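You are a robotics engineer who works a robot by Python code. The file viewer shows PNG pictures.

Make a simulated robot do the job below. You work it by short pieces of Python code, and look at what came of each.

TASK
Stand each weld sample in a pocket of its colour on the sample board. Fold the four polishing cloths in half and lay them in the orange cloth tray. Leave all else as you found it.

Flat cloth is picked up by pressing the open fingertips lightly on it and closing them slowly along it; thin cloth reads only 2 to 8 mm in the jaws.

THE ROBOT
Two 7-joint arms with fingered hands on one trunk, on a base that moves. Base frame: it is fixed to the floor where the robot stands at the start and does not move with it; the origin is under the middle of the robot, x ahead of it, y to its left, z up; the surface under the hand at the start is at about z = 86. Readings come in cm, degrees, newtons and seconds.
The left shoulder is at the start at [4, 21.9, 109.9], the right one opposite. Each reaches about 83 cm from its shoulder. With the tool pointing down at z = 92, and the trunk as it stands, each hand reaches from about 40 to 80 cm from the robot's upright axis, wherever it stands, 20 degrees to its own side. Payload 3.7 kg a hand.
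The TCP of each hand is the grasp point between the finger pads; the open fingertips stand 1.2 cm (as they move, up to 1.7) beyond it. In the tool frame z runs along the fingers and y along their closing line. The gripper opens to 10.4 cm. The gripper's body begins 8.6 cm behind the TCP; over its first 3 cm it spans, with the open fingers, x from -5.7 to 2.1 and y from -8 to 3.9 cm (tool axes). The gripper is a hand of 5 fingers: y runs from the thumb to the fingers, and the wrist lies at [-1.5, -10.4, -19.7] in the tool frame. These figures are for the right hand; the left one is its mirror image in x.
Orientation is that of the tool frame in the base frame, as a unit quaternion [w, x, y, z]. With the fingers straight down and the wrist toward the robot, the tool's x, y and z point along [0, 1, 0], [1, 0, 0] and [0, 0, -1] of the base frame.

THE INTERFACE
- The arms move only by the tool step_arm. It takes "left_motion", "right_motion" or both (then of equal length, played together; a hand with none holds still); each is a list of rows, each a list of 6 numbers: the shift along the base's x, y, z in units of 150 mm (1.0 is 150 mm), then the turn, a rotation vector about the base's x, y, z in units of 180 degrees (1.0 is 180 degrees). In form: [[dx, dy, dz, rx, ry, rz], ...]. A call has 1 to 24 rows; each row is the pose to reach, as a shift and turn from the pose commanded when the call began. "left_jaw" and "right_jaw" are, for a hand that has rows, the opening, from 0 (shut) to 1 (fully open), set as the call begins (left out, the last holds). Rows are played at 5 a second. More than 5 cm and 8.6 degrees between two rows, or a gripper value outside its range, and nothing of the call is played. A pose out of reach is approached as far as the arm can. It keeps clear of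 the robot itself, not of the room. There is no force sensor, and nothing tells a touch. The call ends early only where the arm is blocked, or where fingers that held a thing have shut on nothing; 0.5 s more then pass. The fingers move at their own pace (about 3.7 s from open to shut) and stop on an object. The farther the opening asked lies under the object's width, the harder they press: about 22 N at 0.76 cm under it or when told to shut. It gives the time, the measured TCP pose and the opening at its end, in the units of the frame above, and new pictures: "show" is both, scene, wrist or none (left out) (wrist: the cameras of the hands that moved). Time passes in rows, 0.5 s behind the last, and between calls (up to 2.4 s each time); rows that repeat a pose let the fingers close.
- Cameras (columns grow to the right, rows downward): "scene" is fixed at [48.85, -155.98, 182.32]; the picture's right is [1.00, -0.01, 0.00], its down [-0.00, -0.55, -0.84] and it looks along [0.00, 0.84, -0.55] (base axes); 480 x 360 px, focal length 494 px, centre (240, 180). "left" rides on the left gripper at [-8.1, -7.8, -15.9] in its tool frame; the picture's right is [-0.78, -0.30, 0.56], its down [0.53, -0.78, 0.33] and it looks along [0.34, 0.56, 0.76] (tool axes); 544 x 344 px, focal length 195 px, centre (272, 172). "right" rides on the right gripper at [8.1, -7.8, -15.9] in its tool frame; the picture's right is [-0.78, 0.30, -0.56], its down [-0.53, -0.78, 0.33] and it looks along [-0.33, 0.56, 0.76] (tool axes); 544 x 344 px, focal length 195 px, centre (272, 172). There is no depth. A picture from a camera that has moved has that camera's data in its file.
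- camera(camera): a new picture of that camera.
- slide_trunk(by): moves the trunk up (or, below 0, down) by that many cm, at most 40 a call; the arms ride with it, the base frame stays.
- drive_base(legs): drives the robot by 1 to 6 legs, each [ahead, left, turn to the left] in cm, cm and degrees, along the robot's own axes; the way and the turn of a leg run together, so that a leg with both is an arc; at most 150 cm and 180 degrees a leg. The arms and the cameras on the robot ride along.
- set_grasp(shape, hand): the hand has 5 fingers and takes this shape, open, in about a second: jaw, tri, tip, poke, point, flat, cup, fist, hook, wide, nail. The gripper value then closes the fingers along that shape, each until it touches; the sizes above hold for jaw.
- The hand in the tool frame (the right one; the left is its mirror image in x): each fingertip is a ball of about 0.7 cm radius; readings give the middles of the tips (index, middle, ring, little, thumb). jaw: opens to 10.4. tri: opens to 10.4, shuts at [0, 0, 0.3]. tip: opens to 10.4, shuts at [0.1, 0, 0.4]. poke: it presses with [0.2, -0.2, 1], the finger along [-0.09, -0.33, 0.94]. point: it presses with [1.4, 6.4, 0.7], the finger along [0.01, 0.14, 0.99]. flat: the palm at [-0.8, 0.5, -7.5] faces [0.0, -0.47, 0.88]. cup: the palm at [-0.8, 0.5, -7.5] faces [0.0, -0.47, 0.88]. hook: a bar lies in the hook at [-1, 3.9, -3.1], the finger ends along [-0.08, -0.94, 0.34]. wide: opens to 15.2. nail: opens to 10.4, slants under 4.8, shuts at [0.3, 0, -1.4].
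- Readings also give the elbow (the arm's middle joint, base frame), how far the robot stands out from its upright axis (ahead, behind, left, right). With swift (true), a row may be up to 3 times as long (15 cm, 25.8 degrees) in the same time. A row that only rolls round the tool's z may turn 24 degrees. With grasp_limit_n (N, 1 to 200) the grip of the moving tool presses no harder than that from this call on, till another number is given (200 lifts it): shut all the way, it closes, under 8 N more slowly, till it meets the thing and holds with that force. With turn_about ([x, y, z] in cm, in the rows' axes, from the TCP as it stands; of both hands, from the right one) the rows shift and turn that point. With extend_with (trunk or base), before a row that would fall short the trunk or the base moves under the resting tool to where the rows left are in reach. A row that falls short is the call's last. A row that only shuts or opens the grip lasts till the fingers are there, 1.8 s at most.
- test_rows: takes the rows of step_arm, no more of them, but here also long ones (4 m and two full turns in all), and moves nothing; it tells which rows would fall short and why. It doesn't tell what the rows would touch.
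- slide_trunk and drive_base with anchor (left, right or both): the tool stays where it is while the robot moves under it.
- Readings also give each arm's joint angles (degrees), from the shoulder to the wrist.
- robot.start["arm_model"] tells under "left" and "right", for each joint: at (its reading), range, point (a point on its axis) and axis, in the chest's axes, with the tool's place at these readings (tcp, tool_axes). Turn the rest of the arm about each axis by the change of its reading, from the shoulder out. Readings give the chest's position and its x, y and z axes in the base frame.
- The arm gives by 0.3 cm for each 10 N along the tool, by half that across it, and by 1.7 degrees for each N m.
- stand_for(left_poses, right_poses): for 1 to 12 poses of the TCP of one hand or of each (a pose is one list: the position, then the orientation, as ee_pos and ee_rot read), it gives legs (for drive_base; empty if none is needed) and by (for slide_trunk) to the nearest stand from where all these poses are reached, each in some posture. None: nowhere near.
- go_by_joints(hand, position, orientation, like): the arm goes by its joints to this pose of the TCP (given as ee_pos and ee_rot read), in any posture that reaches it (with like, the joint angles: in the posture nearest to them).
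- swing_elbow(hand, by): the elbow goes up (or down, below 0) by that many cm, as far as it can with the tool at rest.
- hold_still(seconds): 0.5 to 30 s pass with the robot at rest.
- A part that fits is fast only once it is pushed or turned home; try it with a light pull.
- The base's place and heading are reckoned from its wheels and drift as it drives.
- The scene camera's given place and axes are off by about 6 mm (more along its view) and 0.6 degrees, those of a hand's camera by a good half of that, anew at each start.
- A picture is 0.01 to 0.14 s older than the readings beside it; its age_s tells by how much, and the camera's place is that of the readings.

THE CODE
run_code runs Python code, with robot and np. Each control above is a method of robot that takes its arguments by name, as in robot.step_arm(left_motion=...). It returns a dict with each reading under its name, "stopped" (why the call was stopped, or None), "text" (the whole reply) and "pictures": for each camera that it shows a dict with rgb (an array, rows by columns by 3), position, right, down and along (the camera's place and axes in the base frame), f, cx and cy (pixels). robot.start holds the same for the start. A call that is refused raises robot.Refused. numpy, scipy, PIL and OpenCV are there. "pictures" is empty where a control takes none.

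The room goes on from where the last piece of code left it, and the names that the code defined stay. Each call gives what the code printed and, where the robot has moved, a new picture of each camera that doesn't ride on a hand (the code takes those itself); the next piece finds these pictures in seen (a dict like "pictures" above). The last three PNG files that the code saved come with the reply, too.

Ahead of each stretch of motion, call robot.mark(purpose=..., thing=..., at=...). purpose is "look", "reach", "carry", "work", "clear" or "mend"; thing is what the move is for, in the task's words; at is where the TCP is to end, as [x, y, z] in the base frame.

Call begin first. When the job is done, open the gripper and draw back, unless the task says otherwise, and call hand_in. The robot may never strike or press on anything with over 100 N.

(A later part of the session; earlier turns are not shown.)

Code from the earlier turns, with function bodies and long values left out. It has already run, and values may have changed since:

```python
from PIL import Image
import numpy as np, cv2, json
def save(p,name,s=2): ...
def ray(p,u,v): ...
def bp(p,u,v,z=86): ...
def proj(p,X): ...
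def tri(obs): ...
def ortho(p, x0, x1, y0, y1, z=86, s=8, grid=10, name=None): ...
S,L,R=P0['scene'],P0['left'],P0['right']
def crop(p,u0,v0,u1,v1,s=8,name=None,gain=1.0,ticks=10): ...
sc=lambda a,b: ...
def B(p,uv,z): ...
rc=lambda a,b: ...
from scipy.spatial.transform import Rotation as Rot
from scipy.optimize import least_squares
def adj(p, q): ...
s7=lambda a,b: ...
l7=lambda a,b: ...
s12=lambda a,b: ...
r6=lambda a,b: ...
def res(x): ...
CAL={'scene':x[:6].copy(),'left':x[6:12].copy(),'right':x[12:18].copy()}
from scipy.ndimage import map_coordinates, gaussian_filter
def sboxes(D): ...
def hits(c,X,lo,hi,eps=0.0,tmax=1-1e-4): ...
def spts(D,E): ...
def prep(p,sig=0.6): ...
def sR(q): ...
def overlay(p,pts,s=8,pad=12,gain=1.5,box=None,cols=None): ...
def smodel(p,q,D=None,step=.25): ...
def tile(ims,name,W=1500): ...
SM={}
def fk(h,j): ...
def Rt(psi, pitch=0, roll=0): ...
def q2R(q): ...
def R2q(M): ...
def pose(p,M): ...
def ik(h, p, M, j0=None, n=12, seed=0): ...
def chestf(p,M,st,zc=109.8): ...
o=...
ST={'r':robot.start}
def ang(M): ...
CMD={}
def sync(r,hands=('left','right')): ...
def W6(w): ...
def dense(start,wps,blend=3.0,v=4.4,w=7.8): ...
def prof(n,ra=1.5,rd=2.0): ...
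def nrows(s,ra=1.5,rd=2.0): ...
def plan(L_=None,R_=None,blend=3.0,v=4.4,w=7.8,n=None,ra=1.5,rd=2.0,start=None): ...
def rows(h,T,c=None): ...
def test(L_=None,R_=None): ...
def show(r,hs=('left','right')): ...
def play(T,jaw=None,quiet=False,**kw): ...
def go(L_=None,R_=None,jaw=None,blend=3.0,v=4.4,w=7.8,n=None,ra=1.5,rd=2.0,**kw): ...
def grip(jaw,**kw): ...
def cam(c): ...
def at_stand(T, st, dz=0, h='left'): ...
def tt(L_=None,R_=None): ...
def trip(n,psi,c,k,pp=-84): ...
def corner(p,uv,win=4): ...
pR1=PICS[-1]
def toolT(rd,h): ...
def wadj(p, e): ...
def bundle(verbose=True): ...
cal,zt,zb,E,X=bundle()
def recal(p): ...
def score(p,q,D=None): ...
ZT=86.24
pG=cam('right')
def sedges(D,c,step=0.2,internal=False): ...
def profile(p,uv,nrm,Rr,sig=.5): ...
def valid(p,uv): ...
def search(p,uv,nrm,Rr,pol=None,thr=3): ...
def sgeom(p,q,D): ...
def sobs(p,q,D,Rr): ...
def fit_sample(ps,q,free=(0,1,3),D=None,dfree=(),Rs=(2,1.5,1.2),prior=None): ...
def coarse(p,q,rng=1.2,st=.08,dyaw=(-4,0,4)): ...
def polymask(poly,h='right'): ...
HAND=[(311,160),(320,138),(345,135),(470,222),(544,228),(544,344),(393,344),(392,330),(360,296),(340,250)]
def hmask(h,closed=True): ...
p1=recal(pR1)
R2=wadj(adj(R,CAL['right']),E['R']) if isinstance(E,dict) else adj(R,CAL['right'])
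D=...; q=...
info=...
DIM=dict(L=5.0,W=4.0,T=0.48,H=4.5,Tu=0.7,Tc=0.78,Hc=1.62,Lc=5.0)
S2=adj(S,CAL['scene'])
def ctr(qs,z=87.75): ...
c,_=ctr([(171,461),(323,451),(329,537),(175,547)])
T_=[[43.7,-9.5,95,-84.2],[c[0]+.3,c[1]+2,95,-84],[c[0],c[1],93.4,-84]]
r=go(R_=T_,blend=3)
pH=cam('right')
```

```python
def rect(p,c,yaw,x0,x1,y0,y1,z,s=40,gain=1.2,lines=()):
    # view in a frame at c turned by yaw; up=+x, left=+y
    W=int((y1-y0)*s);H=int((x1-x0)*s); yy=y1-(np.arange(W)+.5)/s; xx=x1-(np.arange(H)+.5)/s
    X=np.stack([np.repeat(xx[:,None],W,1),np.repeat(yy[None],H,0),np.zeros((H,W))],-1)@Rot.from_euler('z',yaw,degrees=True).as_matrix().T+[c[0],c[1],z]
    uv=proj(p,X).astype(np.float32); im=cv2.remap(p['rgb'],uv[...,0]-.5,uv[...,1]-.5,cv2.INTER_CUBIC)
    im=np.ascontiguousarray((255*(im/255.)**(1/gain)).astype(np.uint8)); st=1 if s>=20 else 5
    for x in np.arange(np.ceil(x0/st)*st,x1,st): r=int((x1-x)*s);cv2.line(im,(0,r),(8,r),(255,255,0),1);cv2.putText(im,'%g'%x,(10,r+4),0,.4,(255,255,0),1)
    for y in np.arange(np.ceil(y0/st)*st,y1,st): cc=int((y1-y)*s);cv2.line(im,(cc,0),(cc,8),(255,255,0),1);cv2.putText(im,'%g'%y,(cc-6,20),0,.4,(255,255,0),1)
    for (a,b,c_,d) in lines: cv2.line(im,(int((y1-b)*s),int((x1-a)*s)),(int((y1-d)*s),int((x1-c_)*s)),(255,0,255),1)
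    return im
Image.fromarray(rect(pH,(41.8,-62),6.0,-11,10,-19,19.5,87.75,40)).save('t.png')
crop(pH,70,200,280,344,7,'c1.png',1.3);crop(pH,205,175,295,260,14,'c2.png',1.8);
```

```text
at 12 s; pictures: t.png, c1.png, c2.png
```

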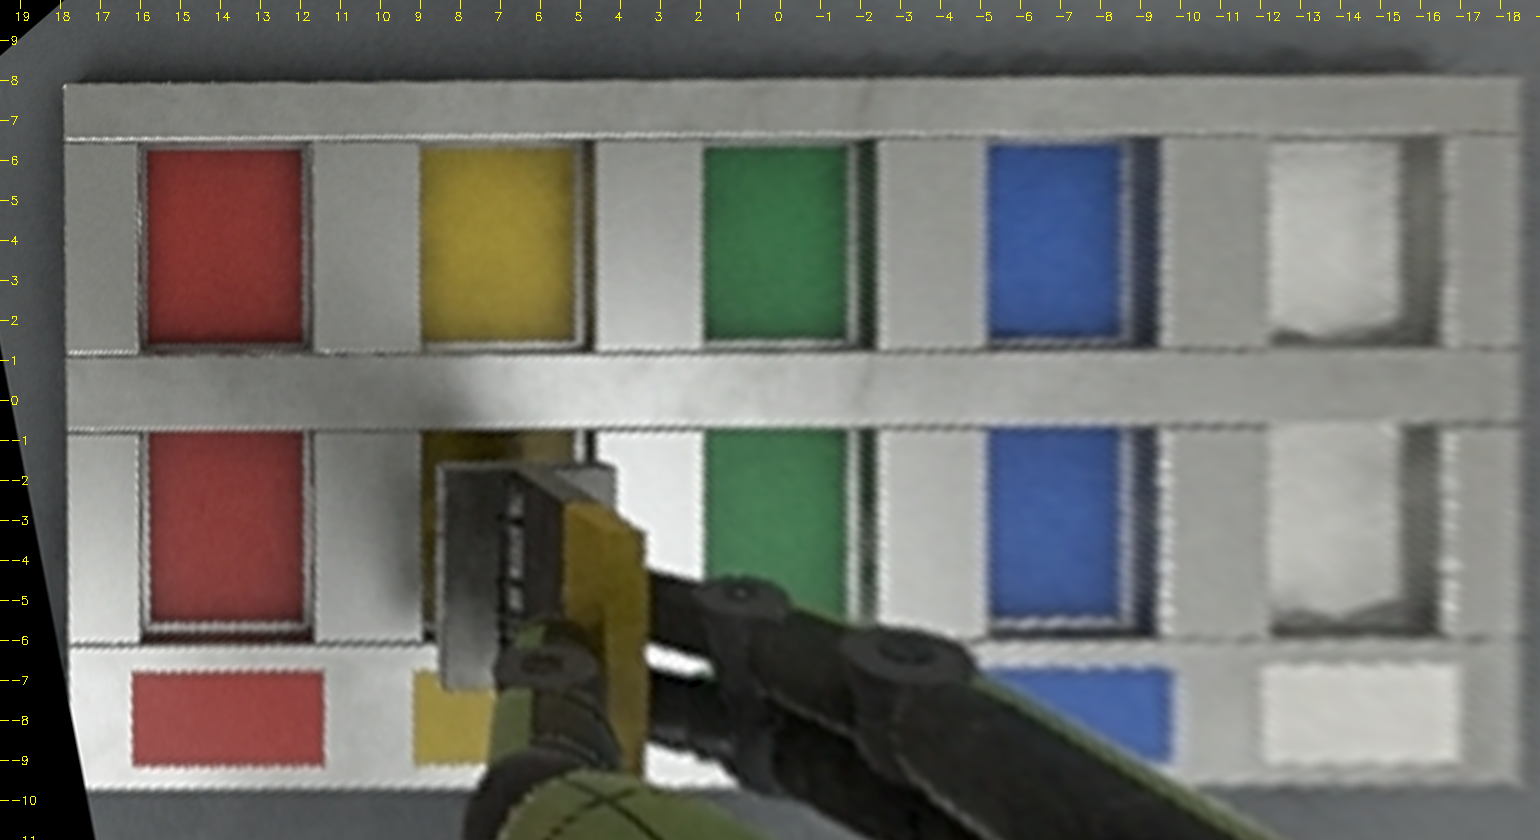

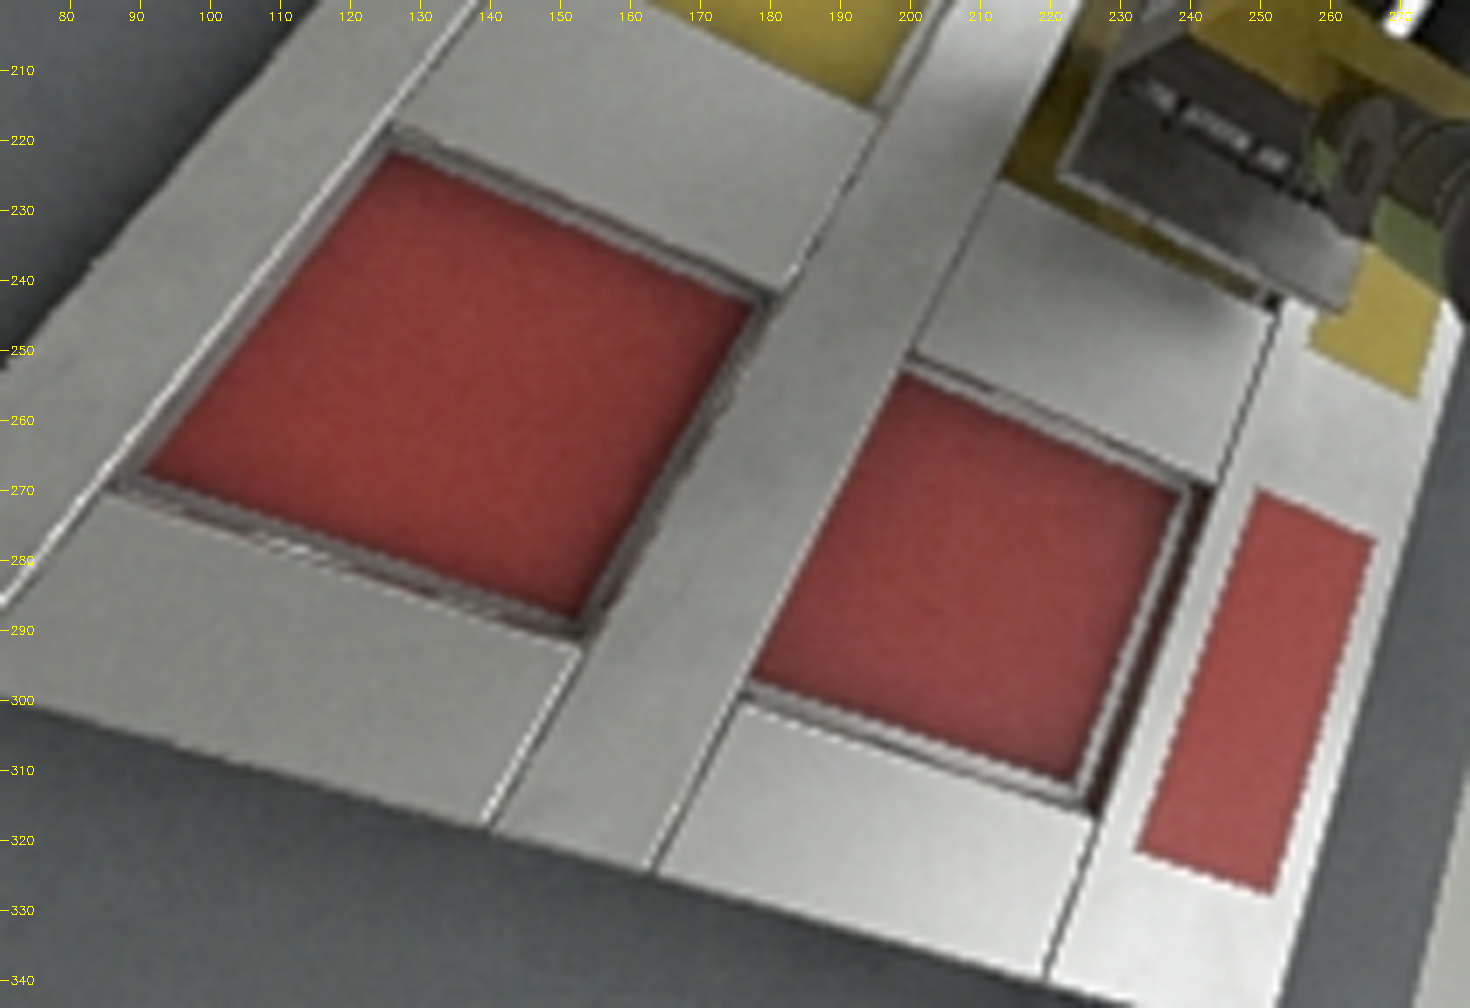

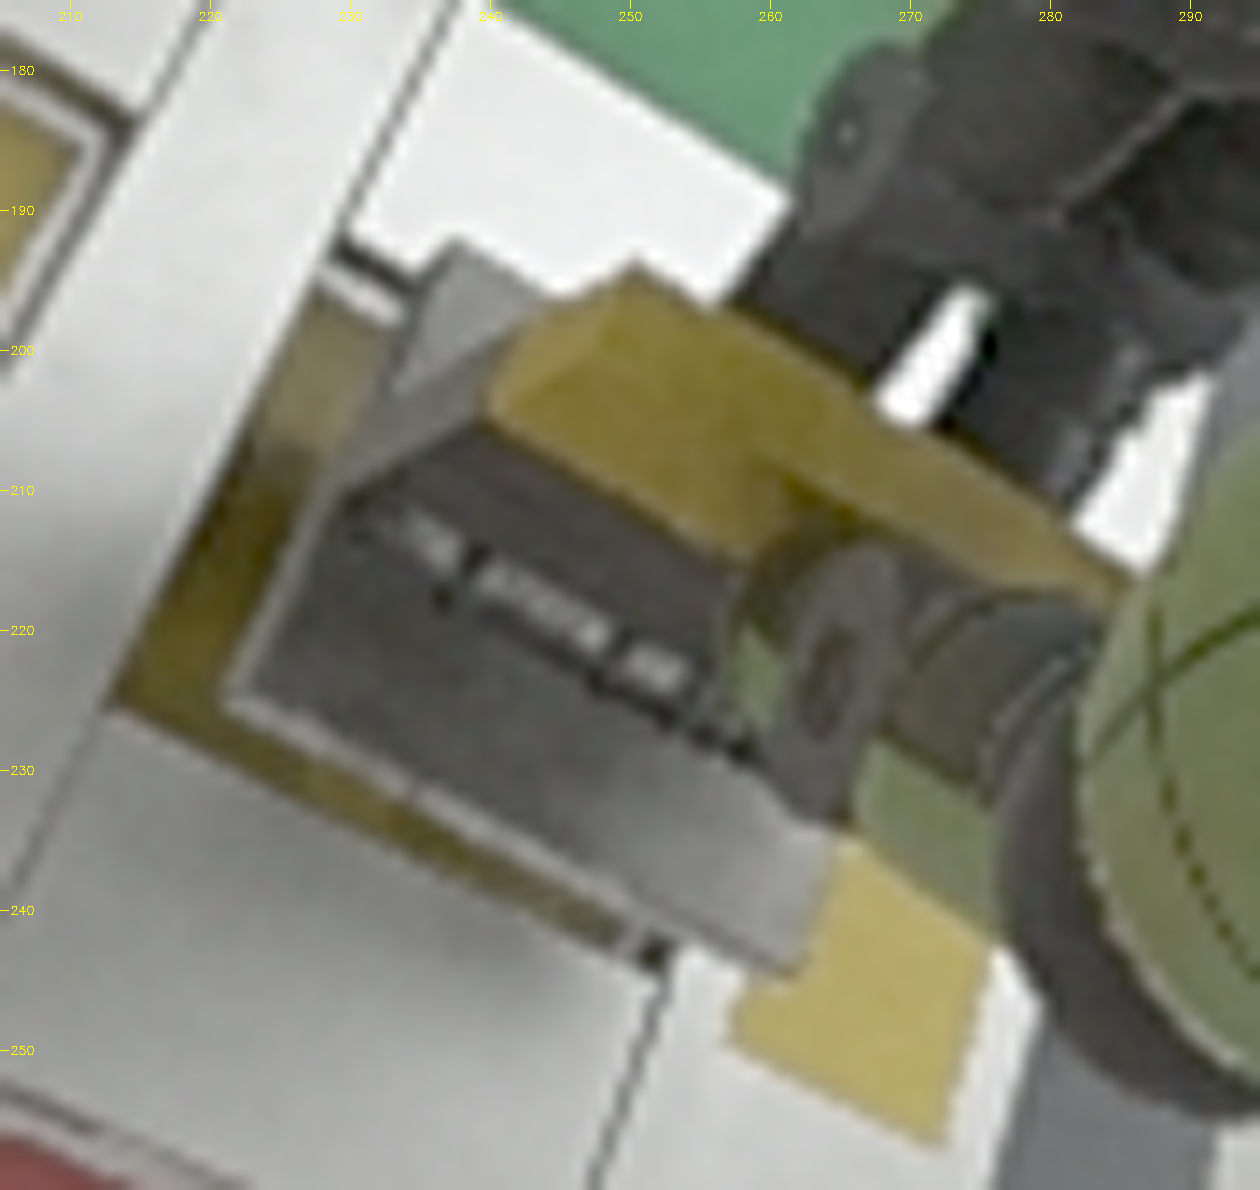

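```python
BD=dict(px=7.27,py=7.0,Lp=5.33,Wp=4.35,Lf=5.0,Wf=4.0,dp=.65,lx=-8.15,Ll=2.4,Wl=4.8,x0=-9.95,x1=7.7,Wb=36.0)
COLS=['red','yellow','green','blue','white']
def pctr(c,k,B=None):
    B=B or BD; return np.array([(k-.5)*B['px'],(2-COLS.index(c))*B['py'],0.])
def bpts(B,E):
    kind,i,k,fx,fy=E[:,:5].T
    cx=np.select([kind<2,kind==2],[(k-.5)*B['px'],B['lx']+0*k],(B['x0']+B['x1'])/2); cy=np.where(kind<3,(2-i)*B['py'],0)
    sx=np.choose(kind.astype(int),[B['Lp'],B['Lf'],B['Ll'],B['x1']-B['x0']]); sy=np.choose(kind.astype(int),[B['Wp'],B['Wf'],B['Wl'],B['Wb']])
    return np.stack([cx+fx*sx,cy+fy*sy,np.where(kind==1,-B['dp'],0)],1)
def rectE(kind,i,k,n=10):
    ts=np.linspace(-.38,.38,n);E=[]
    for s in(-.5,.5):
        E+=[[kind,i,k,s,t,np.sign(s),0] for t in ts]+[[kind,i,k,t,s,0,np.sign(s)] for t in ts]
    return np.array(E,float)
FULL=set()
def bedges(B,c):
    out=[]
    for i in range(5):
        out.append(rectE(2,i,0))
        for k in(0,1):
            if i==4 or (COLS[i],k) in FULL: continue
            Ef=rectE(1,i,k);X=bpts(B,Ef);t=(0-X[:,2])/(c[2]-X[:,2]);Y=X+(c-X)*t[:,None]-pctr(COLS[i],k,B)
            m=np.where(Ef[:,5]!=0,B['Lp']/2-Y[:,0]*Ef[:,5],B['Wp']/2-Y[:,1]*Ef[:,6])
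            ins=(np.abs(Y[:,0])<B['Lp']/2-.05)&(np.abs(Y[:,1])<B['Wp']/2-.05)
            out.append(Ef[ins&(m>.05)])
            Er=rectE(0,i,k);X=bpts(B,Er);t=-B['dp']/(0-c[2]);Y=X+(X-c)*t-pctr(COLS[i],k,B)
            out.append(Er[(np.abs(Y[:,0])<B['Lf']/2-.05)&(np.abs(Y[:,1])<B['Wf']/2-.05)])
    Eo=rectE(3,0,0,40);X=bpts(B,Eo); out.append(Eo[((c-X)[:,:2]*Eo[:,5:7]).sum(1)<0])
    return np.concatenate(out)
def bobs(p,q,B,Rr,occ=()):
    M=sR(q);c=M.T@(p['position']-q[:3]);E=bedges(B,c);X=bpts(B,E);Xw=X@M.T+q[:3];uv=proj(p,Xw)
    o=np.c_[E[:,5:7],np.zeros(len(E))];tg3=np.c_[-E[:,6],E[:,5],np.zeros(len(E))]
    tg=proj(p,(X+tg3*.05)@M.T+q[:3])-uv;tg/=np.linalg.norm(tg,axis=1)[:,None]+1e-9;n=np.stack([-tg[:,1],tg[:,0]],1)
    n*=np.sign(((proj(p,(X+o*.05)@M.T+q[:3])-uv)*n).sum(1))[:,None]
    dV,t=profile(p,uv,n,Rr); 
    cd=np.array([[.82,-.41,-.41],[.5,.3,-.8],[-.65,.75,-.1],[-.62,-.15,.77],[.58,.58,.58]])[E[:,1].astype(int)]; cd[E[:,0]==3]=.58
    G=np.maximum(0,-(dV*cd[:,None]).sum(-1)); pk=(G[:,1:-1]>=G[:,2:])&(G[:,1:-1]>G[:,:-2])
    sco=np.where(pk,G[:,1:-1]*np.exp(-.5*(t[1:-1]/(Rr*.9))**2),0); i=sco.argmax(1)+1; r=np.arange(len(uv))
    a,b,c_=G[r,i-1],G[r,i],G[r,i+1]; off=t[i]+.25*np.clip(.5*(a-c_)/np.minimum(a-2*b+c_,-1e-6),-1,1)
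    w=np.clip((b-4)/8,0,1)*(sco.max(1)>0)*valid(p,uv)*((Xw-p['position'])@p['along']>1)
    for qs in occ:
        Ms=sR(qs)
        for lo,hi in sboxes(DIM): w*=~hits(Ms.T@(p['position']-qs[:3]),(Xw-qs[:3])@Ms,lo,hi,-.3,tmax=1.0)
    return (p,E,uv+off[:,None]*n,n,w)
def fit_board(ps,qs,B=None,bfree=(),Rs=(5,3,2,1.5),prior=(1,1,.5,1.5,.5,.5),occ=()):
    B=dict(B or BD);qs=[np.array(q,float) for q in qs];q0=[q.copy() for q in qs];m=len(ps)
    for Rr in Rs:
        obs=[bobs(p,q,B,Rr,occ) for p,q in zip(ps,qs)]
        def un(x):
            BB=dict(B);BB.update(zip(bfree,x[6*m:]));return [x[6*i:6*i+6] for i in range(m)],BB
        def rs(x):
            Q,BB=un(x)
            return np.concatenate([w*((proj(p,bpts(BB,E)@sR(q).T+q[:3])-t)*n).sum(1) for q,(p,E,t,n,w) in zip(Q,obs)]+[(q-a)/np.array(prior)*.6 for q,a in zip(Q,q0)]+[[BB[k]-BD[k] for k in bfree]])
        f=least_squares(rs,np.r_[np.concatenate(qs),[B[k] for k in bfree]],loss='cauchy',f_scale=max(.4,Rr/4));qs,B=un(f.x)
    w=np.concatenate([o[4] for o in obs]); r=f.fun[:len(w)]
    return qs,B,dict(n=int((w>.3).sum()),inl=int(((w>.3)&(np.abs(r)<.5*w)).sum()),tot=len(w))
def bmodel(p,q,B=None):
    B=B or BD;M=sR(q);return bpts(B,bedges(B,M.T@(p['position']-q[:3])))@M.T+q[:3]
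FING=[(256,197),(262,178),(277,158),(312,140),(320,170),(312,190),(290,205),(281,212)]
def hmask2(h): return hmask(h)|polymask(FING,h)
pB=dict(pH);pB['mask']=hmask2('right')
qb0=np.array([41.78,-62.25,87.75,6.2,0,0]); qs0=np.array([37.5,-55.6,89.3,6,0,0])
R2['mask']=polymask([(235,270),(280,230),(300,195),(345,190),(400,330),(400,344),(360,295),(340,250),(300,270),(250,290)])|polymask(HAND)
qs,B,info=fit_board([pB,S2,R2],[qb0]*3,bfree=('px','Lp','Wp','Lf','Wf','dp','lx','Ll','Wl','x0','x1','Wb'),occ=[qs0],Rs=(4,3,2,1.5,1.5))
print([q.round(2) for q in qs],{k:round(float(v),2) for k,v in B.items()},info)
tile([overlay(pB,[bmodel(pB,qs[0],B)],s=4,box=(30,40,330,344),gain=1.2)],'t.png')
```

```text
[array([ 42.13, -62.12,  87.95,   6.39,  -0.18,  -0.31]), array([ 4.179e+01, -6.194e+01,  8.766e+01,  5.990e+00,  4.000e-02,
       -5.000e-02]), array([ 4.184e+01, -6.206e+01,  8.772e+01,  6.320e+00,  1.100e-01,
        2.000e-02])] {'px': 7.21, 'py': 7.0, 'Lp': 5.33, 'Wp': 4.28, 'Lf': 4.9, 'Wf': 3.93, 'dp': 0.84, 'lx': -8.13, 'Ll': 2.36, 'Wl': 4.76, 'x0': -9.96, 'x1': 7.66, 'Wb': 35.91} {'n': 1257, 'inl': 1247, 'tot': 1859}
at 12 s; pictures: t.png
```

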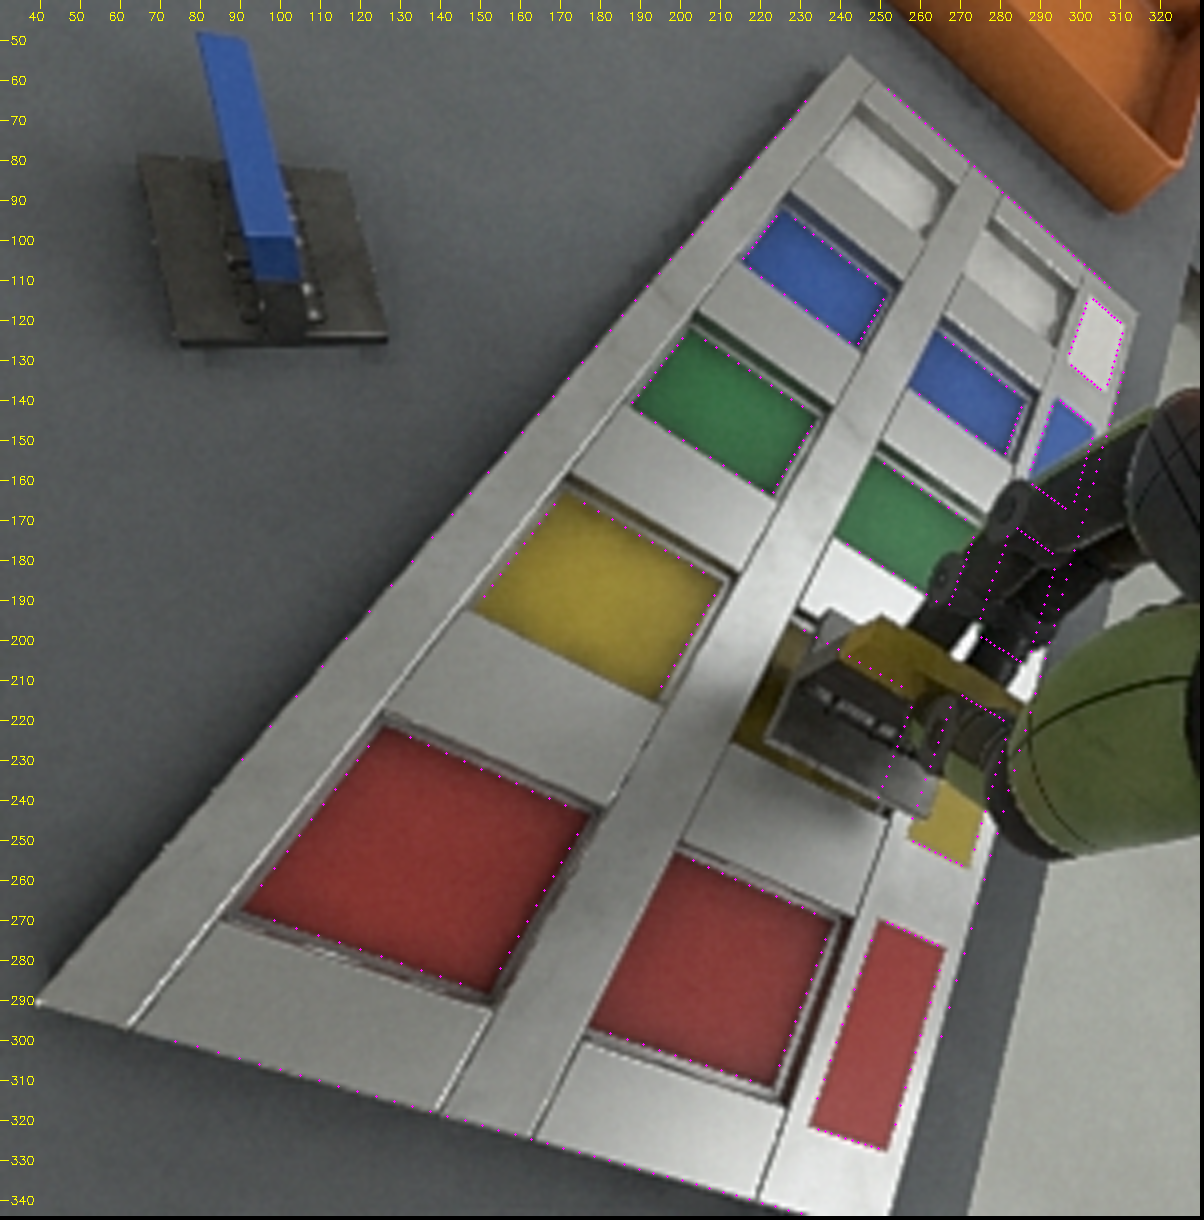

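```python
BD.update({k:float(v) for k,v in B.items()})
def to_board(p,qb):
    M=sR(qb);o=dict(p);o['position']=M.T@(p['position']-qb[:3])
    for k in('right','down','along'):o[k]=M.T@p[k]
    return o
from scipy.special import ndtr
def sobs(p,q,D,Rr):
    E,X,uv,n,pol=sgeom(p,q,D); M=sR(q)
    band=(E[:,0]==0)&(E[:,7]!=0); top=band&(E[:,7]>0); keep=~top
    off,w=search(p,uv,n,Rr,None)
    b=band&(E[:,7]<0)
    if b.any():
        # thin side faces of the foot: three plateaus of free colour
        wb=((proj(p,(X[b]+[0,0,D['T']*.85])@M.T+q[:3])-uv[b])*n[b]).sum(1)
        mid=uv[b]+n[b]*(((proj(p,(X[b]+[0,0,D['T']*.5])@M.T+q[:3])-uv[b])*n[b]).sum(1))[:,None]
        g=prep(p,.5);tg=np.stack([-n[b][:,1],n[b][:,0]],1);os_=np.arange(-Rr,Rr+.01,.1);ob=np.zeros(b.sum());wt=np.zeros(b.sum())
        for j in range(b.sum()):
            hw=abs(wb[j])/2; ts=np.arange(-Rr-hw-1.5,Rr+hw+1.51,.33)
            V=sum(np.stack([map_coordinates(g[...,c],(mid[j]+ts[:,None]*n[b][j]+k*tg[j]-.5)[:,::-1].T,order=1,mode='nearest') for c in range(3)],-1) for k in(-1,0,1))/3
            a=ndtr((ts[None]-os_[:,None]+hw)/.85);c_=ndtr((ts[None]-os_[:,None]-hw)/.85);A=np.stack([1-a,a-c_,c_],-1)
            co=np.linalg.solve(A.transpose(0,2,1)@A+1e-4*np.eye(3),A.transpose(0,2,1)@V); e=((A@co-V)**2).mean((1,2))
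            i=(e*(1+.15*(os_/Rr)**2)+.3*(os_/Rr)**2).argmin(); ob[j]=os_[i]; wt[j]=np.clip((np.sqrt(max(V.var(0).mean()-e[i],0))-1.5)/4,0,1)*(0<i<len(os_)-1)
        off[b]=ob;w[b]=wt*valid(p,uv[b])*1.3
    return (p,E[keep],(uv+off[:,None]*n)[keep],n[keep],w[keep])
QB_S=qs[1].copy(); qbH=qs[0].copy()
pS=cam('scene'); pSb=to_board(pS,QB_S); pHb=to_board(pH,qbH)
def inb(q,qb):
    M=sR(qb); Q=M.T@sR(q); e=Rot.from_matrix(Q).as_euler('zyx'[::1].upper(),degrees=True); return np.r_[M.T@(np.array(q[:3])-qb[:3]),e[0],e[2],e[1]]
def sR(q):
    return Rot.from_euler('ZYX',[q[3],q[5] if len(q)>5 else 0,q[4] if len(q)>4 else 0],degrees=True).as_matrix()
pG.pop('_g',None)
qG,_,info=fit_sample([pG],[43.8,-9.45,ZT,5.7,0,0],free=(0,1,2,3),Rs=(2,1.5,1.2));print('on table',qG.round(2),info)
tG,MG=toolT(pG['rd'],'right'); inh=MG.T@(qG[:3]-tG); print('in hand',inh.round(2))
tH,MH=toolT(pH['rd'],'right'); q0=inb(np.r_[tH+MH@inh,qG[3],0,0],qbH); print('predicted',q0.round(2),'pocket',pctr('yellow',0))
q1,_,i1=fit_sample([pHb],q0,free=range(6),Rs=(3,2,1.5,1.2),prior=(1,1,.15,5,5,5));print('hand cam',q1.round(2),i1)
q2,_,i2=fit_sample([pHb,pSb],q1,free=range(6),Rs=(1.5,1.2),prior=(1,1,.3,5,5,5));print('both',q2.round(2),i2)
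tile([overlay(pHb,[smodel(pHb,q1,None,.2),smodel(pHb,q2,None,.2)],pad=10,s=11,gain=1.8),overlay(pSb,[smodel(pSb,q1,None,.2),smodel(pSb,q2,None,.2)],pad=8,s=16,gain=1.8)],'t.png')
```

```text
on table [43.78 -9.49 86.16  5.49  0.    0.  ] {'n': 107, 'inl': 104, 'tot': 152}
in hand [0.19 0.06 4.17]
predicted [-3.87  6.95  1.42 -0.9   0.17  0.31] pocket [-3.60690776  7.          0.        ]
hand cam [-3.88  7.21  1.47 -0.59  2.97  0.04] {'n': 103, 'inl': 96, 'tot': 152}
both [-3.87  7.2   1.46 -0.24  2.99  0.18] {'n': 232, 'inl': 206, 'tot': 293}
at 12 s; pictures: t.png
```

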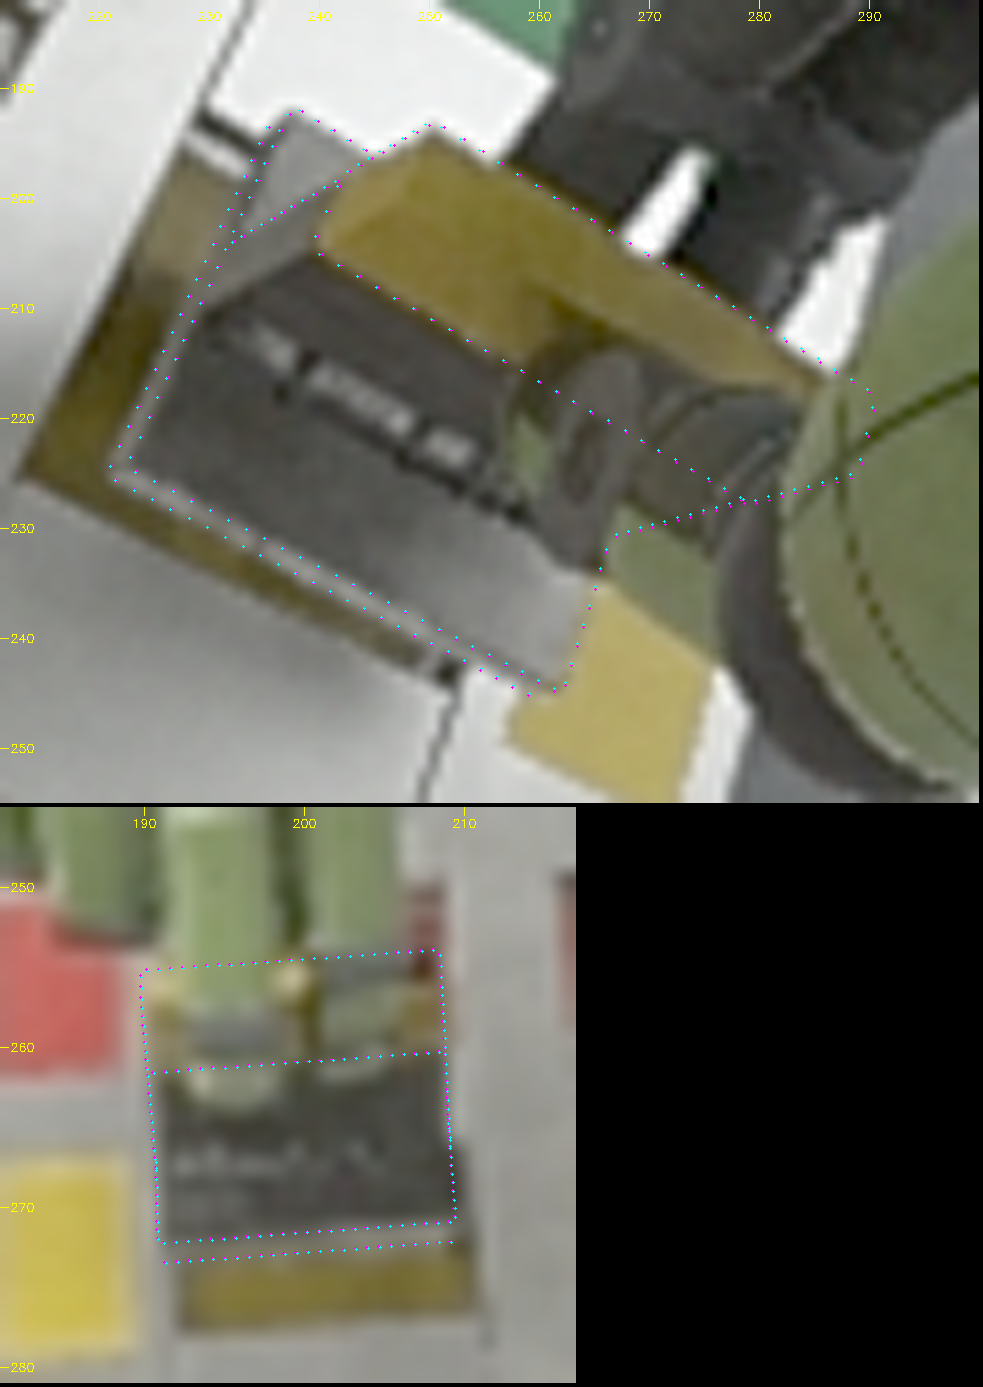

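```python
def tool_for(h,qs,qt,qb):
    # tool command that brings the held sample from qs to qt (both in the board frame qb)
    Mb=sR(qb); ps=Mb@qs[:3]+qb[:3]; pt=Mb@np.array(qt[:3])+qb[:3]; dM=Mb@sR(qt)@sR(qs).T@Mb.T
    tp,_=toolT(ST['r'],h); c=CMD[h]; new=pt+dM@(tp-ps)+(c[:3]-tp); a=ang(dM@Rt(*c[3:])); a[0]+=360*np.round((c[3]-a[0])/360)
    return np.r_[new,a]
def seat(h,qs,c,k,qb,dz=0.0):
    t=pctr(c,k); A=tool_for(h,qs,[t[0],t[1],.45,0,0,0],qb); Bq=tool_for(h,qs,[t[0],t[1],-.8+dz,0,0,0],qb)
    T=np.array([CMD[h]+(A-CMD[h])*.5,A,A+(Bq-A)*.15,A+(Bq-A)*.5,A+(Bq-A)*.85,Bq]); T[0,:2]=(CMD[h]+(A-CMD[h])*.75)[:2]
    return play({h:T})
def measure(h,qb,qs,use_scene=True,name='t.png',Rs=(3,2,1.5,1.2),zpri=.2):
    p=cam(h);p['mask']=hmask2(h); qsw=np.r_[sR(qb)@qs[:3]+qb[:3],qb[3]+qs[3],0,0]
    (qb1,),_,ib=fit_board([p],[qb],occ=[qsw]+placed_world(qb)); p['mask']=hmask(h); pb=to_board(p,qb1)
    q1,_,i1=fit_sample([pb],qs,free=range(6),Rs=Rs,prior=(1,1,zpri,5,5,5)); q2=q1;ims=[]
    print('board',qb1.round(2),ib);print('hand cam',q1.round(2),i1)
    if use_scene:
        sb=to_board(cam('scene'),QB_S); q2,_,i2=fit_sample([pb,sb],q1,free=range(6),Rs=(1.5,1.2),prior=(1,1,.3,5,5,5));print('both',q2.round(2),i2)
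        ims=[overlay(sb,[smodel(sb,q1,None,.2),smodel(sb,q2,None,.2)],pad=8,s=14,gain=1.8)]
    tile([overlay(pb,[smodel(pb,q1,None,.2),smodel(pb,q2,None,.2)],pad=14,s=9,gain=1.8)]+ims,name)
    return qb1,q1,q2,p
def placed_world(qb): return [np.r_[sR(qb)@(pctr(c,k)+[0,0,-.8])+qb[:3],qb[3],0,0] for c,k in FULL]
r=seat('right',q2,'yellow',0,qbH)
qb1,q1,q2,p=measure('right',qbH,np.r_[pctr('yellow',0)+[0,0,-.8],0,0,0])
```

```text
right pos [37.65, -55.57, 91.3] ang [-83.5   3.    0.3] cmd [ 37.72 -55.6   91.15 -83.78   2.99   0.19] w 0.61 j [128.1, 88.2, -127.4, 111.2, -127.8, 100.1, -77.5] elb [6.79, -53.6, 110.4]
t 13.4 stopped None chest [0.14, -0.15, 109.76] base [0.11, -0.21, -0.1]
board [ 42.1  -62.14  87.97   6.23  -0.16  -0.41] {'n': 441, 'inl': 431, 'tot': 634}
hand cam [-3.69  6.89 -0.91 -0.46  0.27  0.9 ] {'n': 102, 'inl': 96, 'tot': 152}
both [-3.61  6.96 -0.65 -0.24 -0.61  0.63] {'n': 222, 'inl': 190, 'tot': 291}
at 13 s; pictures: scene, t.png
```

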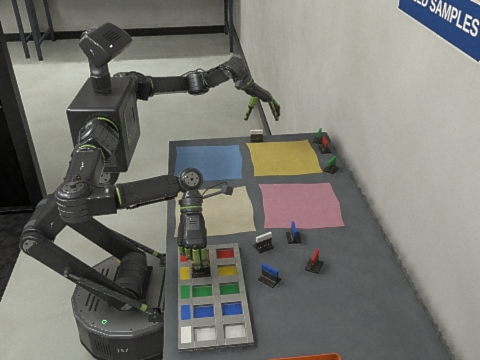

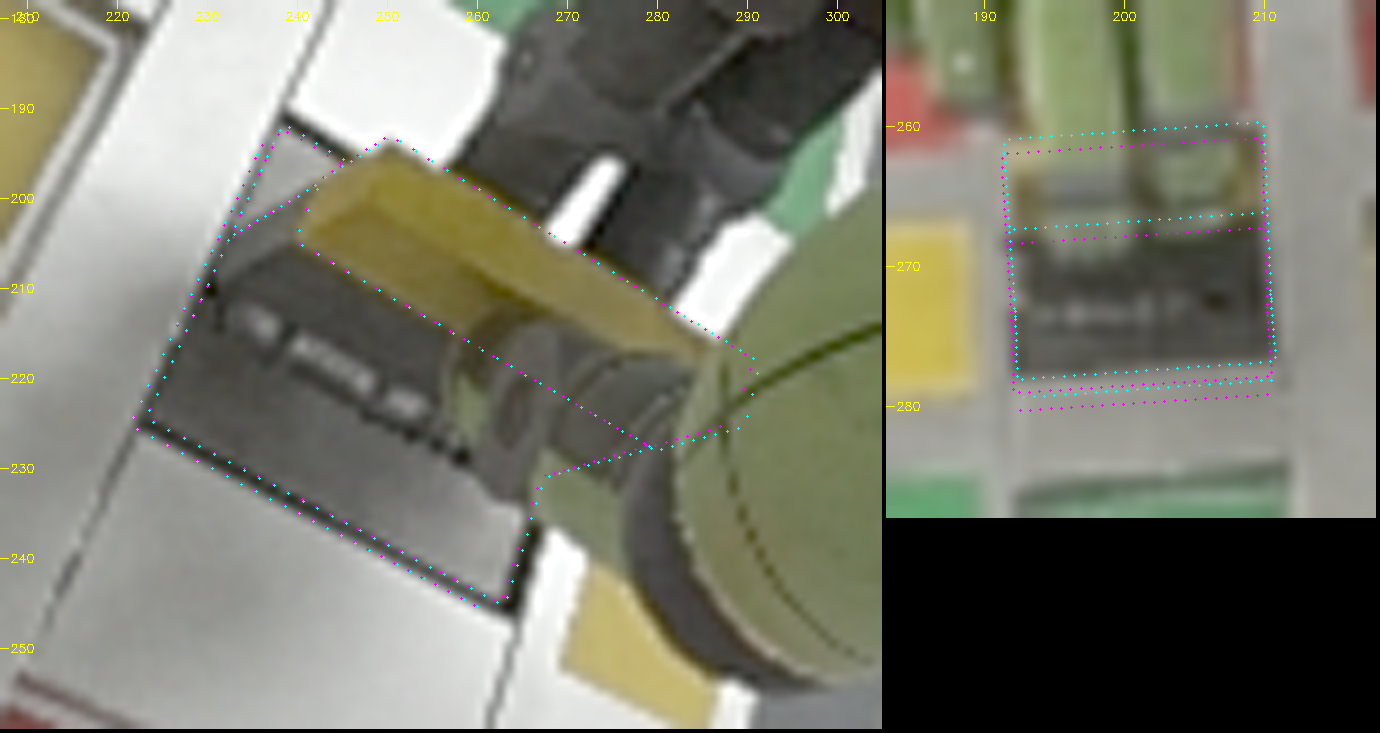

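```python
QB=qb1.copy()
def pocket_w(c,k,qb=None):
    qb=QB if qb is None else qb; return sR(qb)@pctr(c,k)+qb[:3]
S2=adj(S,CAL['scene'])
for n in SM:
    q=SM[n].copy();q[2]=86.15; q=coarse(S2,q,.8,dyaw=(0,)); SM[n],_,i=fit_sample([S2],q); print(n,SM[n].round(2),i)
def trip(n,psi,c,k,pp=-83.8):
    x,y=SM[n][:2];a,b=pocket_w(c,k)[:2]
    return [[x,y,97,psi],[x,y,90,psi],[x,y,98,psi],[(x+a)/2,(y+b)/2,98,(psi+pp)/2],[a,b,98,pp],[a,b,91,pp,3]]
for n,psi,c,k in [('white2',-61,'white',0),('blue1',4,'blue',1),('blue2',50,'blue',0),('blue2',-130,'blue',0),('red2',-25,'red',0)]: print(n,psi,tt(R_=trip(n,psi,c,k))[:260])
robot.mark(purpose='clear',thing='yellow weld sample',at=[37.7,-55.6,97])
r=grip({'right':.28}); FULL.add(('yellow',0))
```

```text
green1 [80.37 22.25 86.15 70.94] {'n': 169, 'inl': 140, 'tot': 176}
red1 [81.55 14.21 86.15 97.18] {'n': 159, 'inl': 146, 'tot': 171}
green2 [81.91 -0.25 86.15 53.74] {'n': 141, 'inl': 132, 'tot': 165}
white1 [55.17 23.22 86.15 -1.31] {'n': 146, 'inl': 135, 'tot': 148}
yellow1 [ 30.45 -10.53  86.15  96.93] {'n': 155, 'inl': 130, 'tot': 180}
yellow2 [43.97 -9.51 86.15  2.72] {'n': 149, 'inl': 119, 'tot': 149}
white2 [ 55.13 -43.37  86.15  29.1 ] {'n': 148, 'inl': 143, 'tot': 152}
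blue1 [ 64.33 -39.48  86.15  93.87] {'n': 166, 'inl': 148, 'tot': 174}
blue2 [ 56.2  -57.13  86.15 -39.75] {'n': 146, 'inl': 131, 'tot': 153}
red2 [ 68.95 -51.95  86.15  65.29] {'n': 161, 'inl': 151, 'tot': 175}
white2 -61 every row is in reach
blue1 4 every row is in reach
blue2 50 right hand would fall short: row 1, 2, 3, 4 (row 1: joint 7 at its end (1 is at the shoulder); short by 8.4 cm and 58.0 degrees; another posture of the arm reaches the last pose; with extend_with the robot looks for a place from which the rows are in reach)
blue2 -130 right hand would fall short: row 1, 2, 3 (row 1: the arm is stretched; short by 1.8 cm and 4.0 degrees; another posture of the arm reaches the last pose; with extend_with the robot looks for a place from which the rows are in reach)
red2 -25 right hand would fall short: row 3 (row 3: joint 7 at its end (1 is at the shoulder); short by 1.0 cm and 0.0 degrees; another posture of the arm reaches the last pose; with extend_with the robot looks for a place from which the rows are in reach)
right pos [37.65, -55.56, 91.29] ang [-83.5   3.    0.3] cmd [ 37.72 -55.6   91.15 -83.78   2.99   0.19] w 2.88 j [128.1, 88.2, -127.5, 111.1, -127.8, 100.1, -77.5] elb [6.79, -53.6, 110.5]
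t 14.9 stopped None chest [0.13, -0.13, 109.76] base [0.11, -0.21, -0.1]
at 15 s; pictures: scene
```

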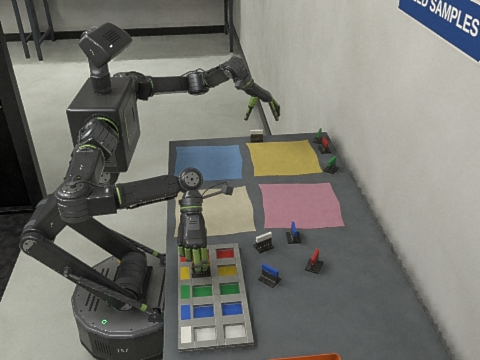

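```python
def hover_fit(h,q0,name='t.png',rng=1.2):
    p=cam(h);p['mask']=hmask(h,False); q=np.array(q0[:4],float); q[2]=ZT
    q=coarse(p,q,rng); q,_,i=fit_sample([p],q,Rs=(2,1.5,1.2)); q2,_,i2=fit_sample([p],q,free=(0,1,2,3),Rs=(1.5,1.2))
    print('fixed z',q.round(2),i,'free z',q2.round(2),i2)
    tile([overlay(p,[smodel(p,q,None,.2),smodel(p,q2,None,.2)],pad=14,s=8,gain=1.8),p['rgb']],name); return q,q2,p
def coarse(p,q,rng=1.2,st=.08,dyaw=(-4,0,4)):
    g=prep(p,.5); best=(-1,None); q=np.array(q,float)
    ds=np.array([[a,b,0] for a in np.arange(-rng,rng+.01,st) for b in np.arange(-rng,rng+.01,st)])
    for dy in dyaw:
        q1=q.copy();q1[3]+=dy; E,X,uv,n,pol=sgeom(p,q1,DIM); X=X@sR(q1).T+q1[:3]; UV=proj(p,X[None]+ds[:,None])
        f=lambda Q:np.stack([map_coordinates(g[...,c],[Q[...,1]-.5,Q[...,0]-.5],order=1,mode='nearest') for c in range(3)],-1)
        G=np.linalg.norm(f(UV+.8*n)-f(UV-.8*n),axis=-1)
        s=(np.minimum(G,25)*valid(p,uv)).mean(1); i=s.argmax()
        if s[i]>best[0]: q2=q1.copy();q2[:3]+=ds[i];best=(s[i],q2)
    return best[1]
ZT=86.17
def up(h,z): c=CMD[h]; return [c[0],c[1],z,c[3],c[4],c[5]]
x,y=SM['white2'][:2]
robot.mark(purpose='reach',thing='white weld sample',at=[float(x),float(y),90.2])
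r=go(R_=[up('right',96.5),[x,y,96.5,-61],[x,y,94.5,-61]],jaw={'right':.34},blend=[2.5,2])
q,q2,p=hover_fit('right',SM['white2'])
```

```text
right pos [55.05, -43.27, 94.63] ang [-60.6   0.2  -0.1] cmd [ 55.13 -43.37  94.5  -61.     0.     0.  ] w 3.35 j [113.3, 56.3, -115.0, 88.9, -114.6, 85.9, -87.1] elb [21.9, -47.29, 116.6]
t 16.9 stopped None chest [0.23, -0.14, 109.76] base [0.11, -0.21, -0.1]
fixed z [ 55.32 -43.36  86.17  29.86] {'n': 146, 'inl': 139, 'tot': 172} free z [ 55.33 -43.28  86.37  29.9 ] {'n': 143, 'inl': 139, 'tot': 172}
at 17 s; pictures: scene, t.png
```

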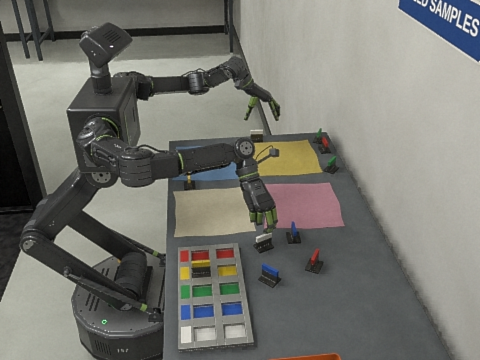

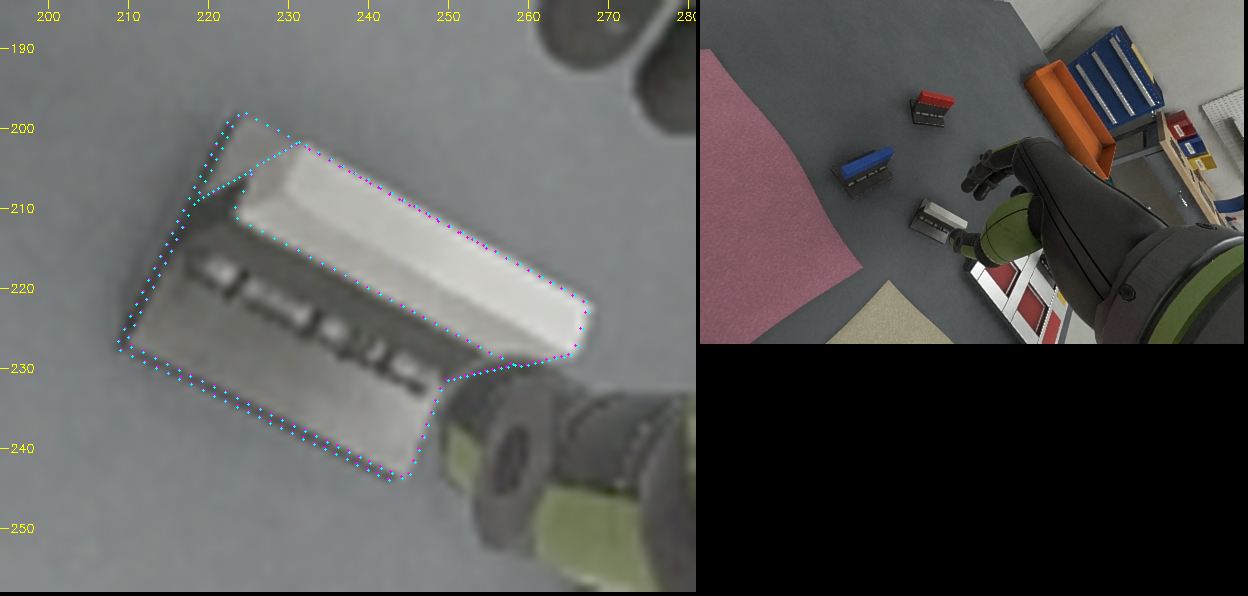

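```python
INH={}
def pinch(h,q,zg=4.05):
    tp,M=toolT(ST['r'],h); c=CMD[h]; off=c[:3]-tp; dpsi=((q[3]-90-ang(M)[0])+90)%180-90
    tgt=[q[0]+off[0],q[1]+off[1],q[2]+zg,c[3]+dpsi]
    go(**{'L_' if h=='left' else 'R_':[[tgt[0],tgt[1],tgt[2]+2.2,tgt[3]],tgt]},v=2.5,blend=1.5,quiet=True)
    r=grip({h:0},grasp_limit_n=15)
    p=cam(h);p['mask']=hmask(h); qq,_,i=fit_sample([p],np.r_[q[:4],0,0],free=(0,1,2,3),Rs=(3,2,1.5,1.2),prior=(1,1,.15,5,5,5))
    tp,M=toolT(r,h); INH[h]=M.T@(qq[:3]-tp); print('gripped',qq.round(2),i,'in hand',INH[h].round(2))
    assert .3<r[h+'_width']<1.0
    return p,qq
def over(h,c,k,z=1.5,qb=None,psi=None):
    qb=QB if qb is None else qb; w=pocket_w(c,k,qb); psi=qb[3]-90.3 if psi is None else psi; t=w+[0,0,z]-Rt(psi,3)@(INH[h]+[0,-.2,0]); return [t[0],t[1],t[2]-.1,psi,3,0]
def held_guess(h,qb):
    tp,M=toolT(ST['r'],h); return inb(np.r_[tp+M@(INH[h]+[0,-.2,0]),ang(M)[0]+90+180*np.round((qb[3]-ang(M)[0]-90)/180),0,0],qb)
def bedges(B,c):
    out=[]
    for i in range(5):
        out.append(rectE(2,i,0))
        for k in(0,1):
            if (COLS[i],k) in FULL:
                e=rectE(0,i,k);out.append(np.c_[e,-np.ones(len(e))]);continue
            if i==4: continue
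            Ef=rectE(1,i,k);X=bpts(B,Ef);t=(0-X[:,2])/(c[2]-X[:,2]);Y=X+(c-X)*t[:,None]-pctr(COLS[i],k,B)
            m=np.where(Ef[:,5]!=0,B['Lp']/2-Y[:,0]*Ef[:,5],B['Wp']/2-Y[:,1]*Ef[:,6])
            ins=(np.abs(Y[:,0])<B['Lp']/2-.05)&(np.abs(Y[:,1])<B['Wp']/2-.05)
            out.append(Ef[ins&(m>.05)])
            Er=rectE(0,i,k);X=bpts(B,Er);t=-B['dp']/(0-c[2]);Y=X+(X-c)*t-pctr(COLS[i],k,B)
            out.append(Er[(np.abs(Y[:,0])<B['Lf']/2-.05)&(np.abs(Y[:,1])<B['Wf']/2-.05)])
    Eo=rectE(3,0,0,40);X=bpts(B,Eo); out.append(Eo[((c-X)[:,:2]*Eo[:,5:7]).sum(1)<0])
    return np.concatenate([o if o.shape[1]==8 else np.c_[o,np.ones(len(o))] for o in out])
def bobs(p,q,B,Rr,occ=()):
    M=sR(q);c=M.T@(p['position']-q[:3]);E=bedges(B,c);X=bpts(B,E);Xw=X@M.T+q[:3];uv=proj(p,Xw)
    o=np.c_[E[:,5:7],np.zeros(len(E))];tg3=np.c_[-E[:,6],E[:,5],np.zeros(len(E))]
    tg=proj(p,(X+tg3*.05)@M.T+q[:3])-uv;tg/=np.linalg.norm(tg,axis=1)[:,None]+1e-9;n=np.stack([-tg[:,1],tg[:,0]],1)
    n*=np.sign(((proj(p,(X+o*.05)@M.T+q[:3])-uv)*n).sum(1))[:,None]
    dV,t=profile(p,uv,n,Rr); 
    cd=np.array([[.82,-.41,-.41],[.5,.3,-.8],[-.65,.75,-.1],[-.62,-.15,.77],[.58,.58,.58]])[E[:,1].astype(int)]; cd[E[:,0]==3]=.58; cd[E[:,7]<0]=-.58
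    G=np.maximum(0,-(dV*cd[:,None]).sum(-1)); pk=(G[:,1:-1]>=G[:,2:])&(G[:,1:-1]>G[:,:-2])
    sco=np.where(pk,G[:,1:-1]*np.exp(-.5*(t[1:-1]/(Rr*.9))**2),0); i=sco.argmax(1)+1; r=np.arange(len(uv))
    a,b,c_=G[r,i-1],G[r,i],G[r,i+1]; off=t[i]+.25*np.clip(.5*(a-c_)/np.minimum(a-2*b+c_,-1e-6),-1,1)
    w=np.clip((b-4)/8,0,1)*(sco.max(1)>0)*valid(p,uv)*((Xw-p['position'])@p['along']>1)*np.where(E[:,7]<0,.7,1)
    for qs in occ:
        Ms=sR(qs)
        for j,(lo,hi) in enumerate(sboxes(DIM)):
            if j==0 and qs[2]<q[2]-.5: continue
            w*=~hits(Ms.T@(p['position']-qs[:3]),(Xw-qs[:3])@Ms,lo,hi,-.3,tmax=1.0)
    return (p,E,uv+off[:,None]*n,n,w)
def measure(h,qb,qs=None,use_scene=True,name='t.png',Rs=(3,2,1.5,1.2),zpri=.2,bRs=(6,4,3,2,1.5)):
    p=cam(h);p['mask']=hmask2(h); g=held_guess(h,qb); qsw=np.r_[sR(qb)@g[:3]+qb[:3],qb[3]+g[3],0,0]
    (qb1,),_,ib=fit_board([p],[qb],occ=[qsw]+placed_world(qb),Rs=bRs); p['mask']=hmask(h); pb=to_board(p,qb1)
    if qs is None: qs=held_guess(h,qb1); print('guess',qs.round(2))
    q1,_,i1=fit_sample([pb],qs,free=range(6),Rs=Rs,prior=(1,1,zpri,5,5,5)); q2=q1;ims=[]
    print('board',qb1.round(2),ib);print('hand cam',q1.round(2),i1)
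    if use_scene:
        sb=to_board(cam('scene'),QB_S); q2,_,i2=fit_sample([pb,sb],q1,free=range(6),Rs=(1.5,1.2),prior=(1,1,.3,5,5,5));print('both',q2.round(2),i2)
        ims=[overlay(sb,[smodel(sb,q1,None,.2),smodel(sb,q2,None,.2)],pad=8,s=12,gain=1.8)]
    bx=(30,60,340,344) if h=='right' else (204,60,514,344)
    tile([overlay(pb,[smodel(pb,q1,None,.2),smodel(pb,q2,None,.2)],pad=14,s=8,gain=1.8)]+ims+[overlay(p,[bmodel(p,qb1)],s=3,box=bx,gain=1.3)],name)
    return qb1,q1,q2,p
q[2]=86.25
pinch('right',q)
o=over('right','white',0)
robot.mark(purpose='carry',thing='white weld sample',at=[float(o[0]),float(o[1]),91.2])
r=go(R_=[up('right',97.5),[o[0]+1.5,o[1]+3,97.5,o[3],3],o],blend=[4,3])
qb1,q1,q2,p=measure('right',QB);print(pctr('white',0))
```

```text
right pos [55.34, -43.37, 90.37] ang [-60.1   0.1  -0. ] cmd [ 55.4  -43.46  90.3  -60.58   0.     0.  ] w 0.25 j [108.5, 56.3, -116.0, 88.8, -117.2, 81.6, -84.3] elb [22.42, -47.29, 115.0]
t 20.2 stopped None chest [0.27, -0.12, 109.76] base [0.11, -0.21, -0.1]
gripped [ 55.29 -43.23  86.3   28.82   0.     0.  ] {'n': 95, 'inl': 93, 'tot': 153} in hand [ 0.03 -0.16  4.07]
Traceback (most recent call last):
  File "code26", line 62, in <module>
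    pinch('right',q)
    ~~~~~^^^^^^^^^^^
  File "code26", line 10, in pinch
    assert .3<r[h+'_width']<1.0
           ^^^^^^^^^^^^^^^^^^^^
AssertionError
at 20 s; pictures: scene
```

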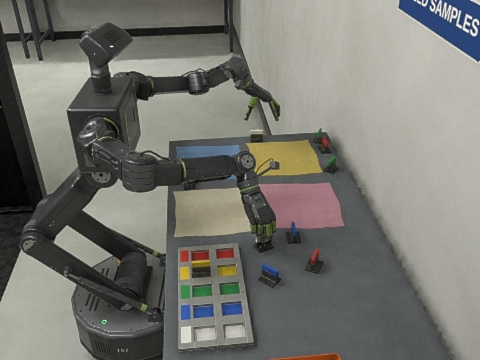

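```python
p=cam('right');p['mask']=hmask('right');print(ST['r']['right_fingertips'],ST['r']['right_width'])
r=robot.camera(camera='scene');print({k:v for k,v in r.items() if k not in('pictures',)})
tile([crop(p,205,170,300,260,10,gain=1.8),crop(r['pictures']['scene'],240,205,290,260,10,gain=1.6)],'t.png')
```

```text
[[0.82, 0.7, 0.37], [-0.87, 0.71, 0.39], [-2.54, -0.74, -6.04], [-3.61, -0.76, -6.57], [0.01, -1.05, 0.32]] 0.25
{'stopped': None, 'text': 'taken', 'taken': ''}
at 20 s; pictures: t.png
```

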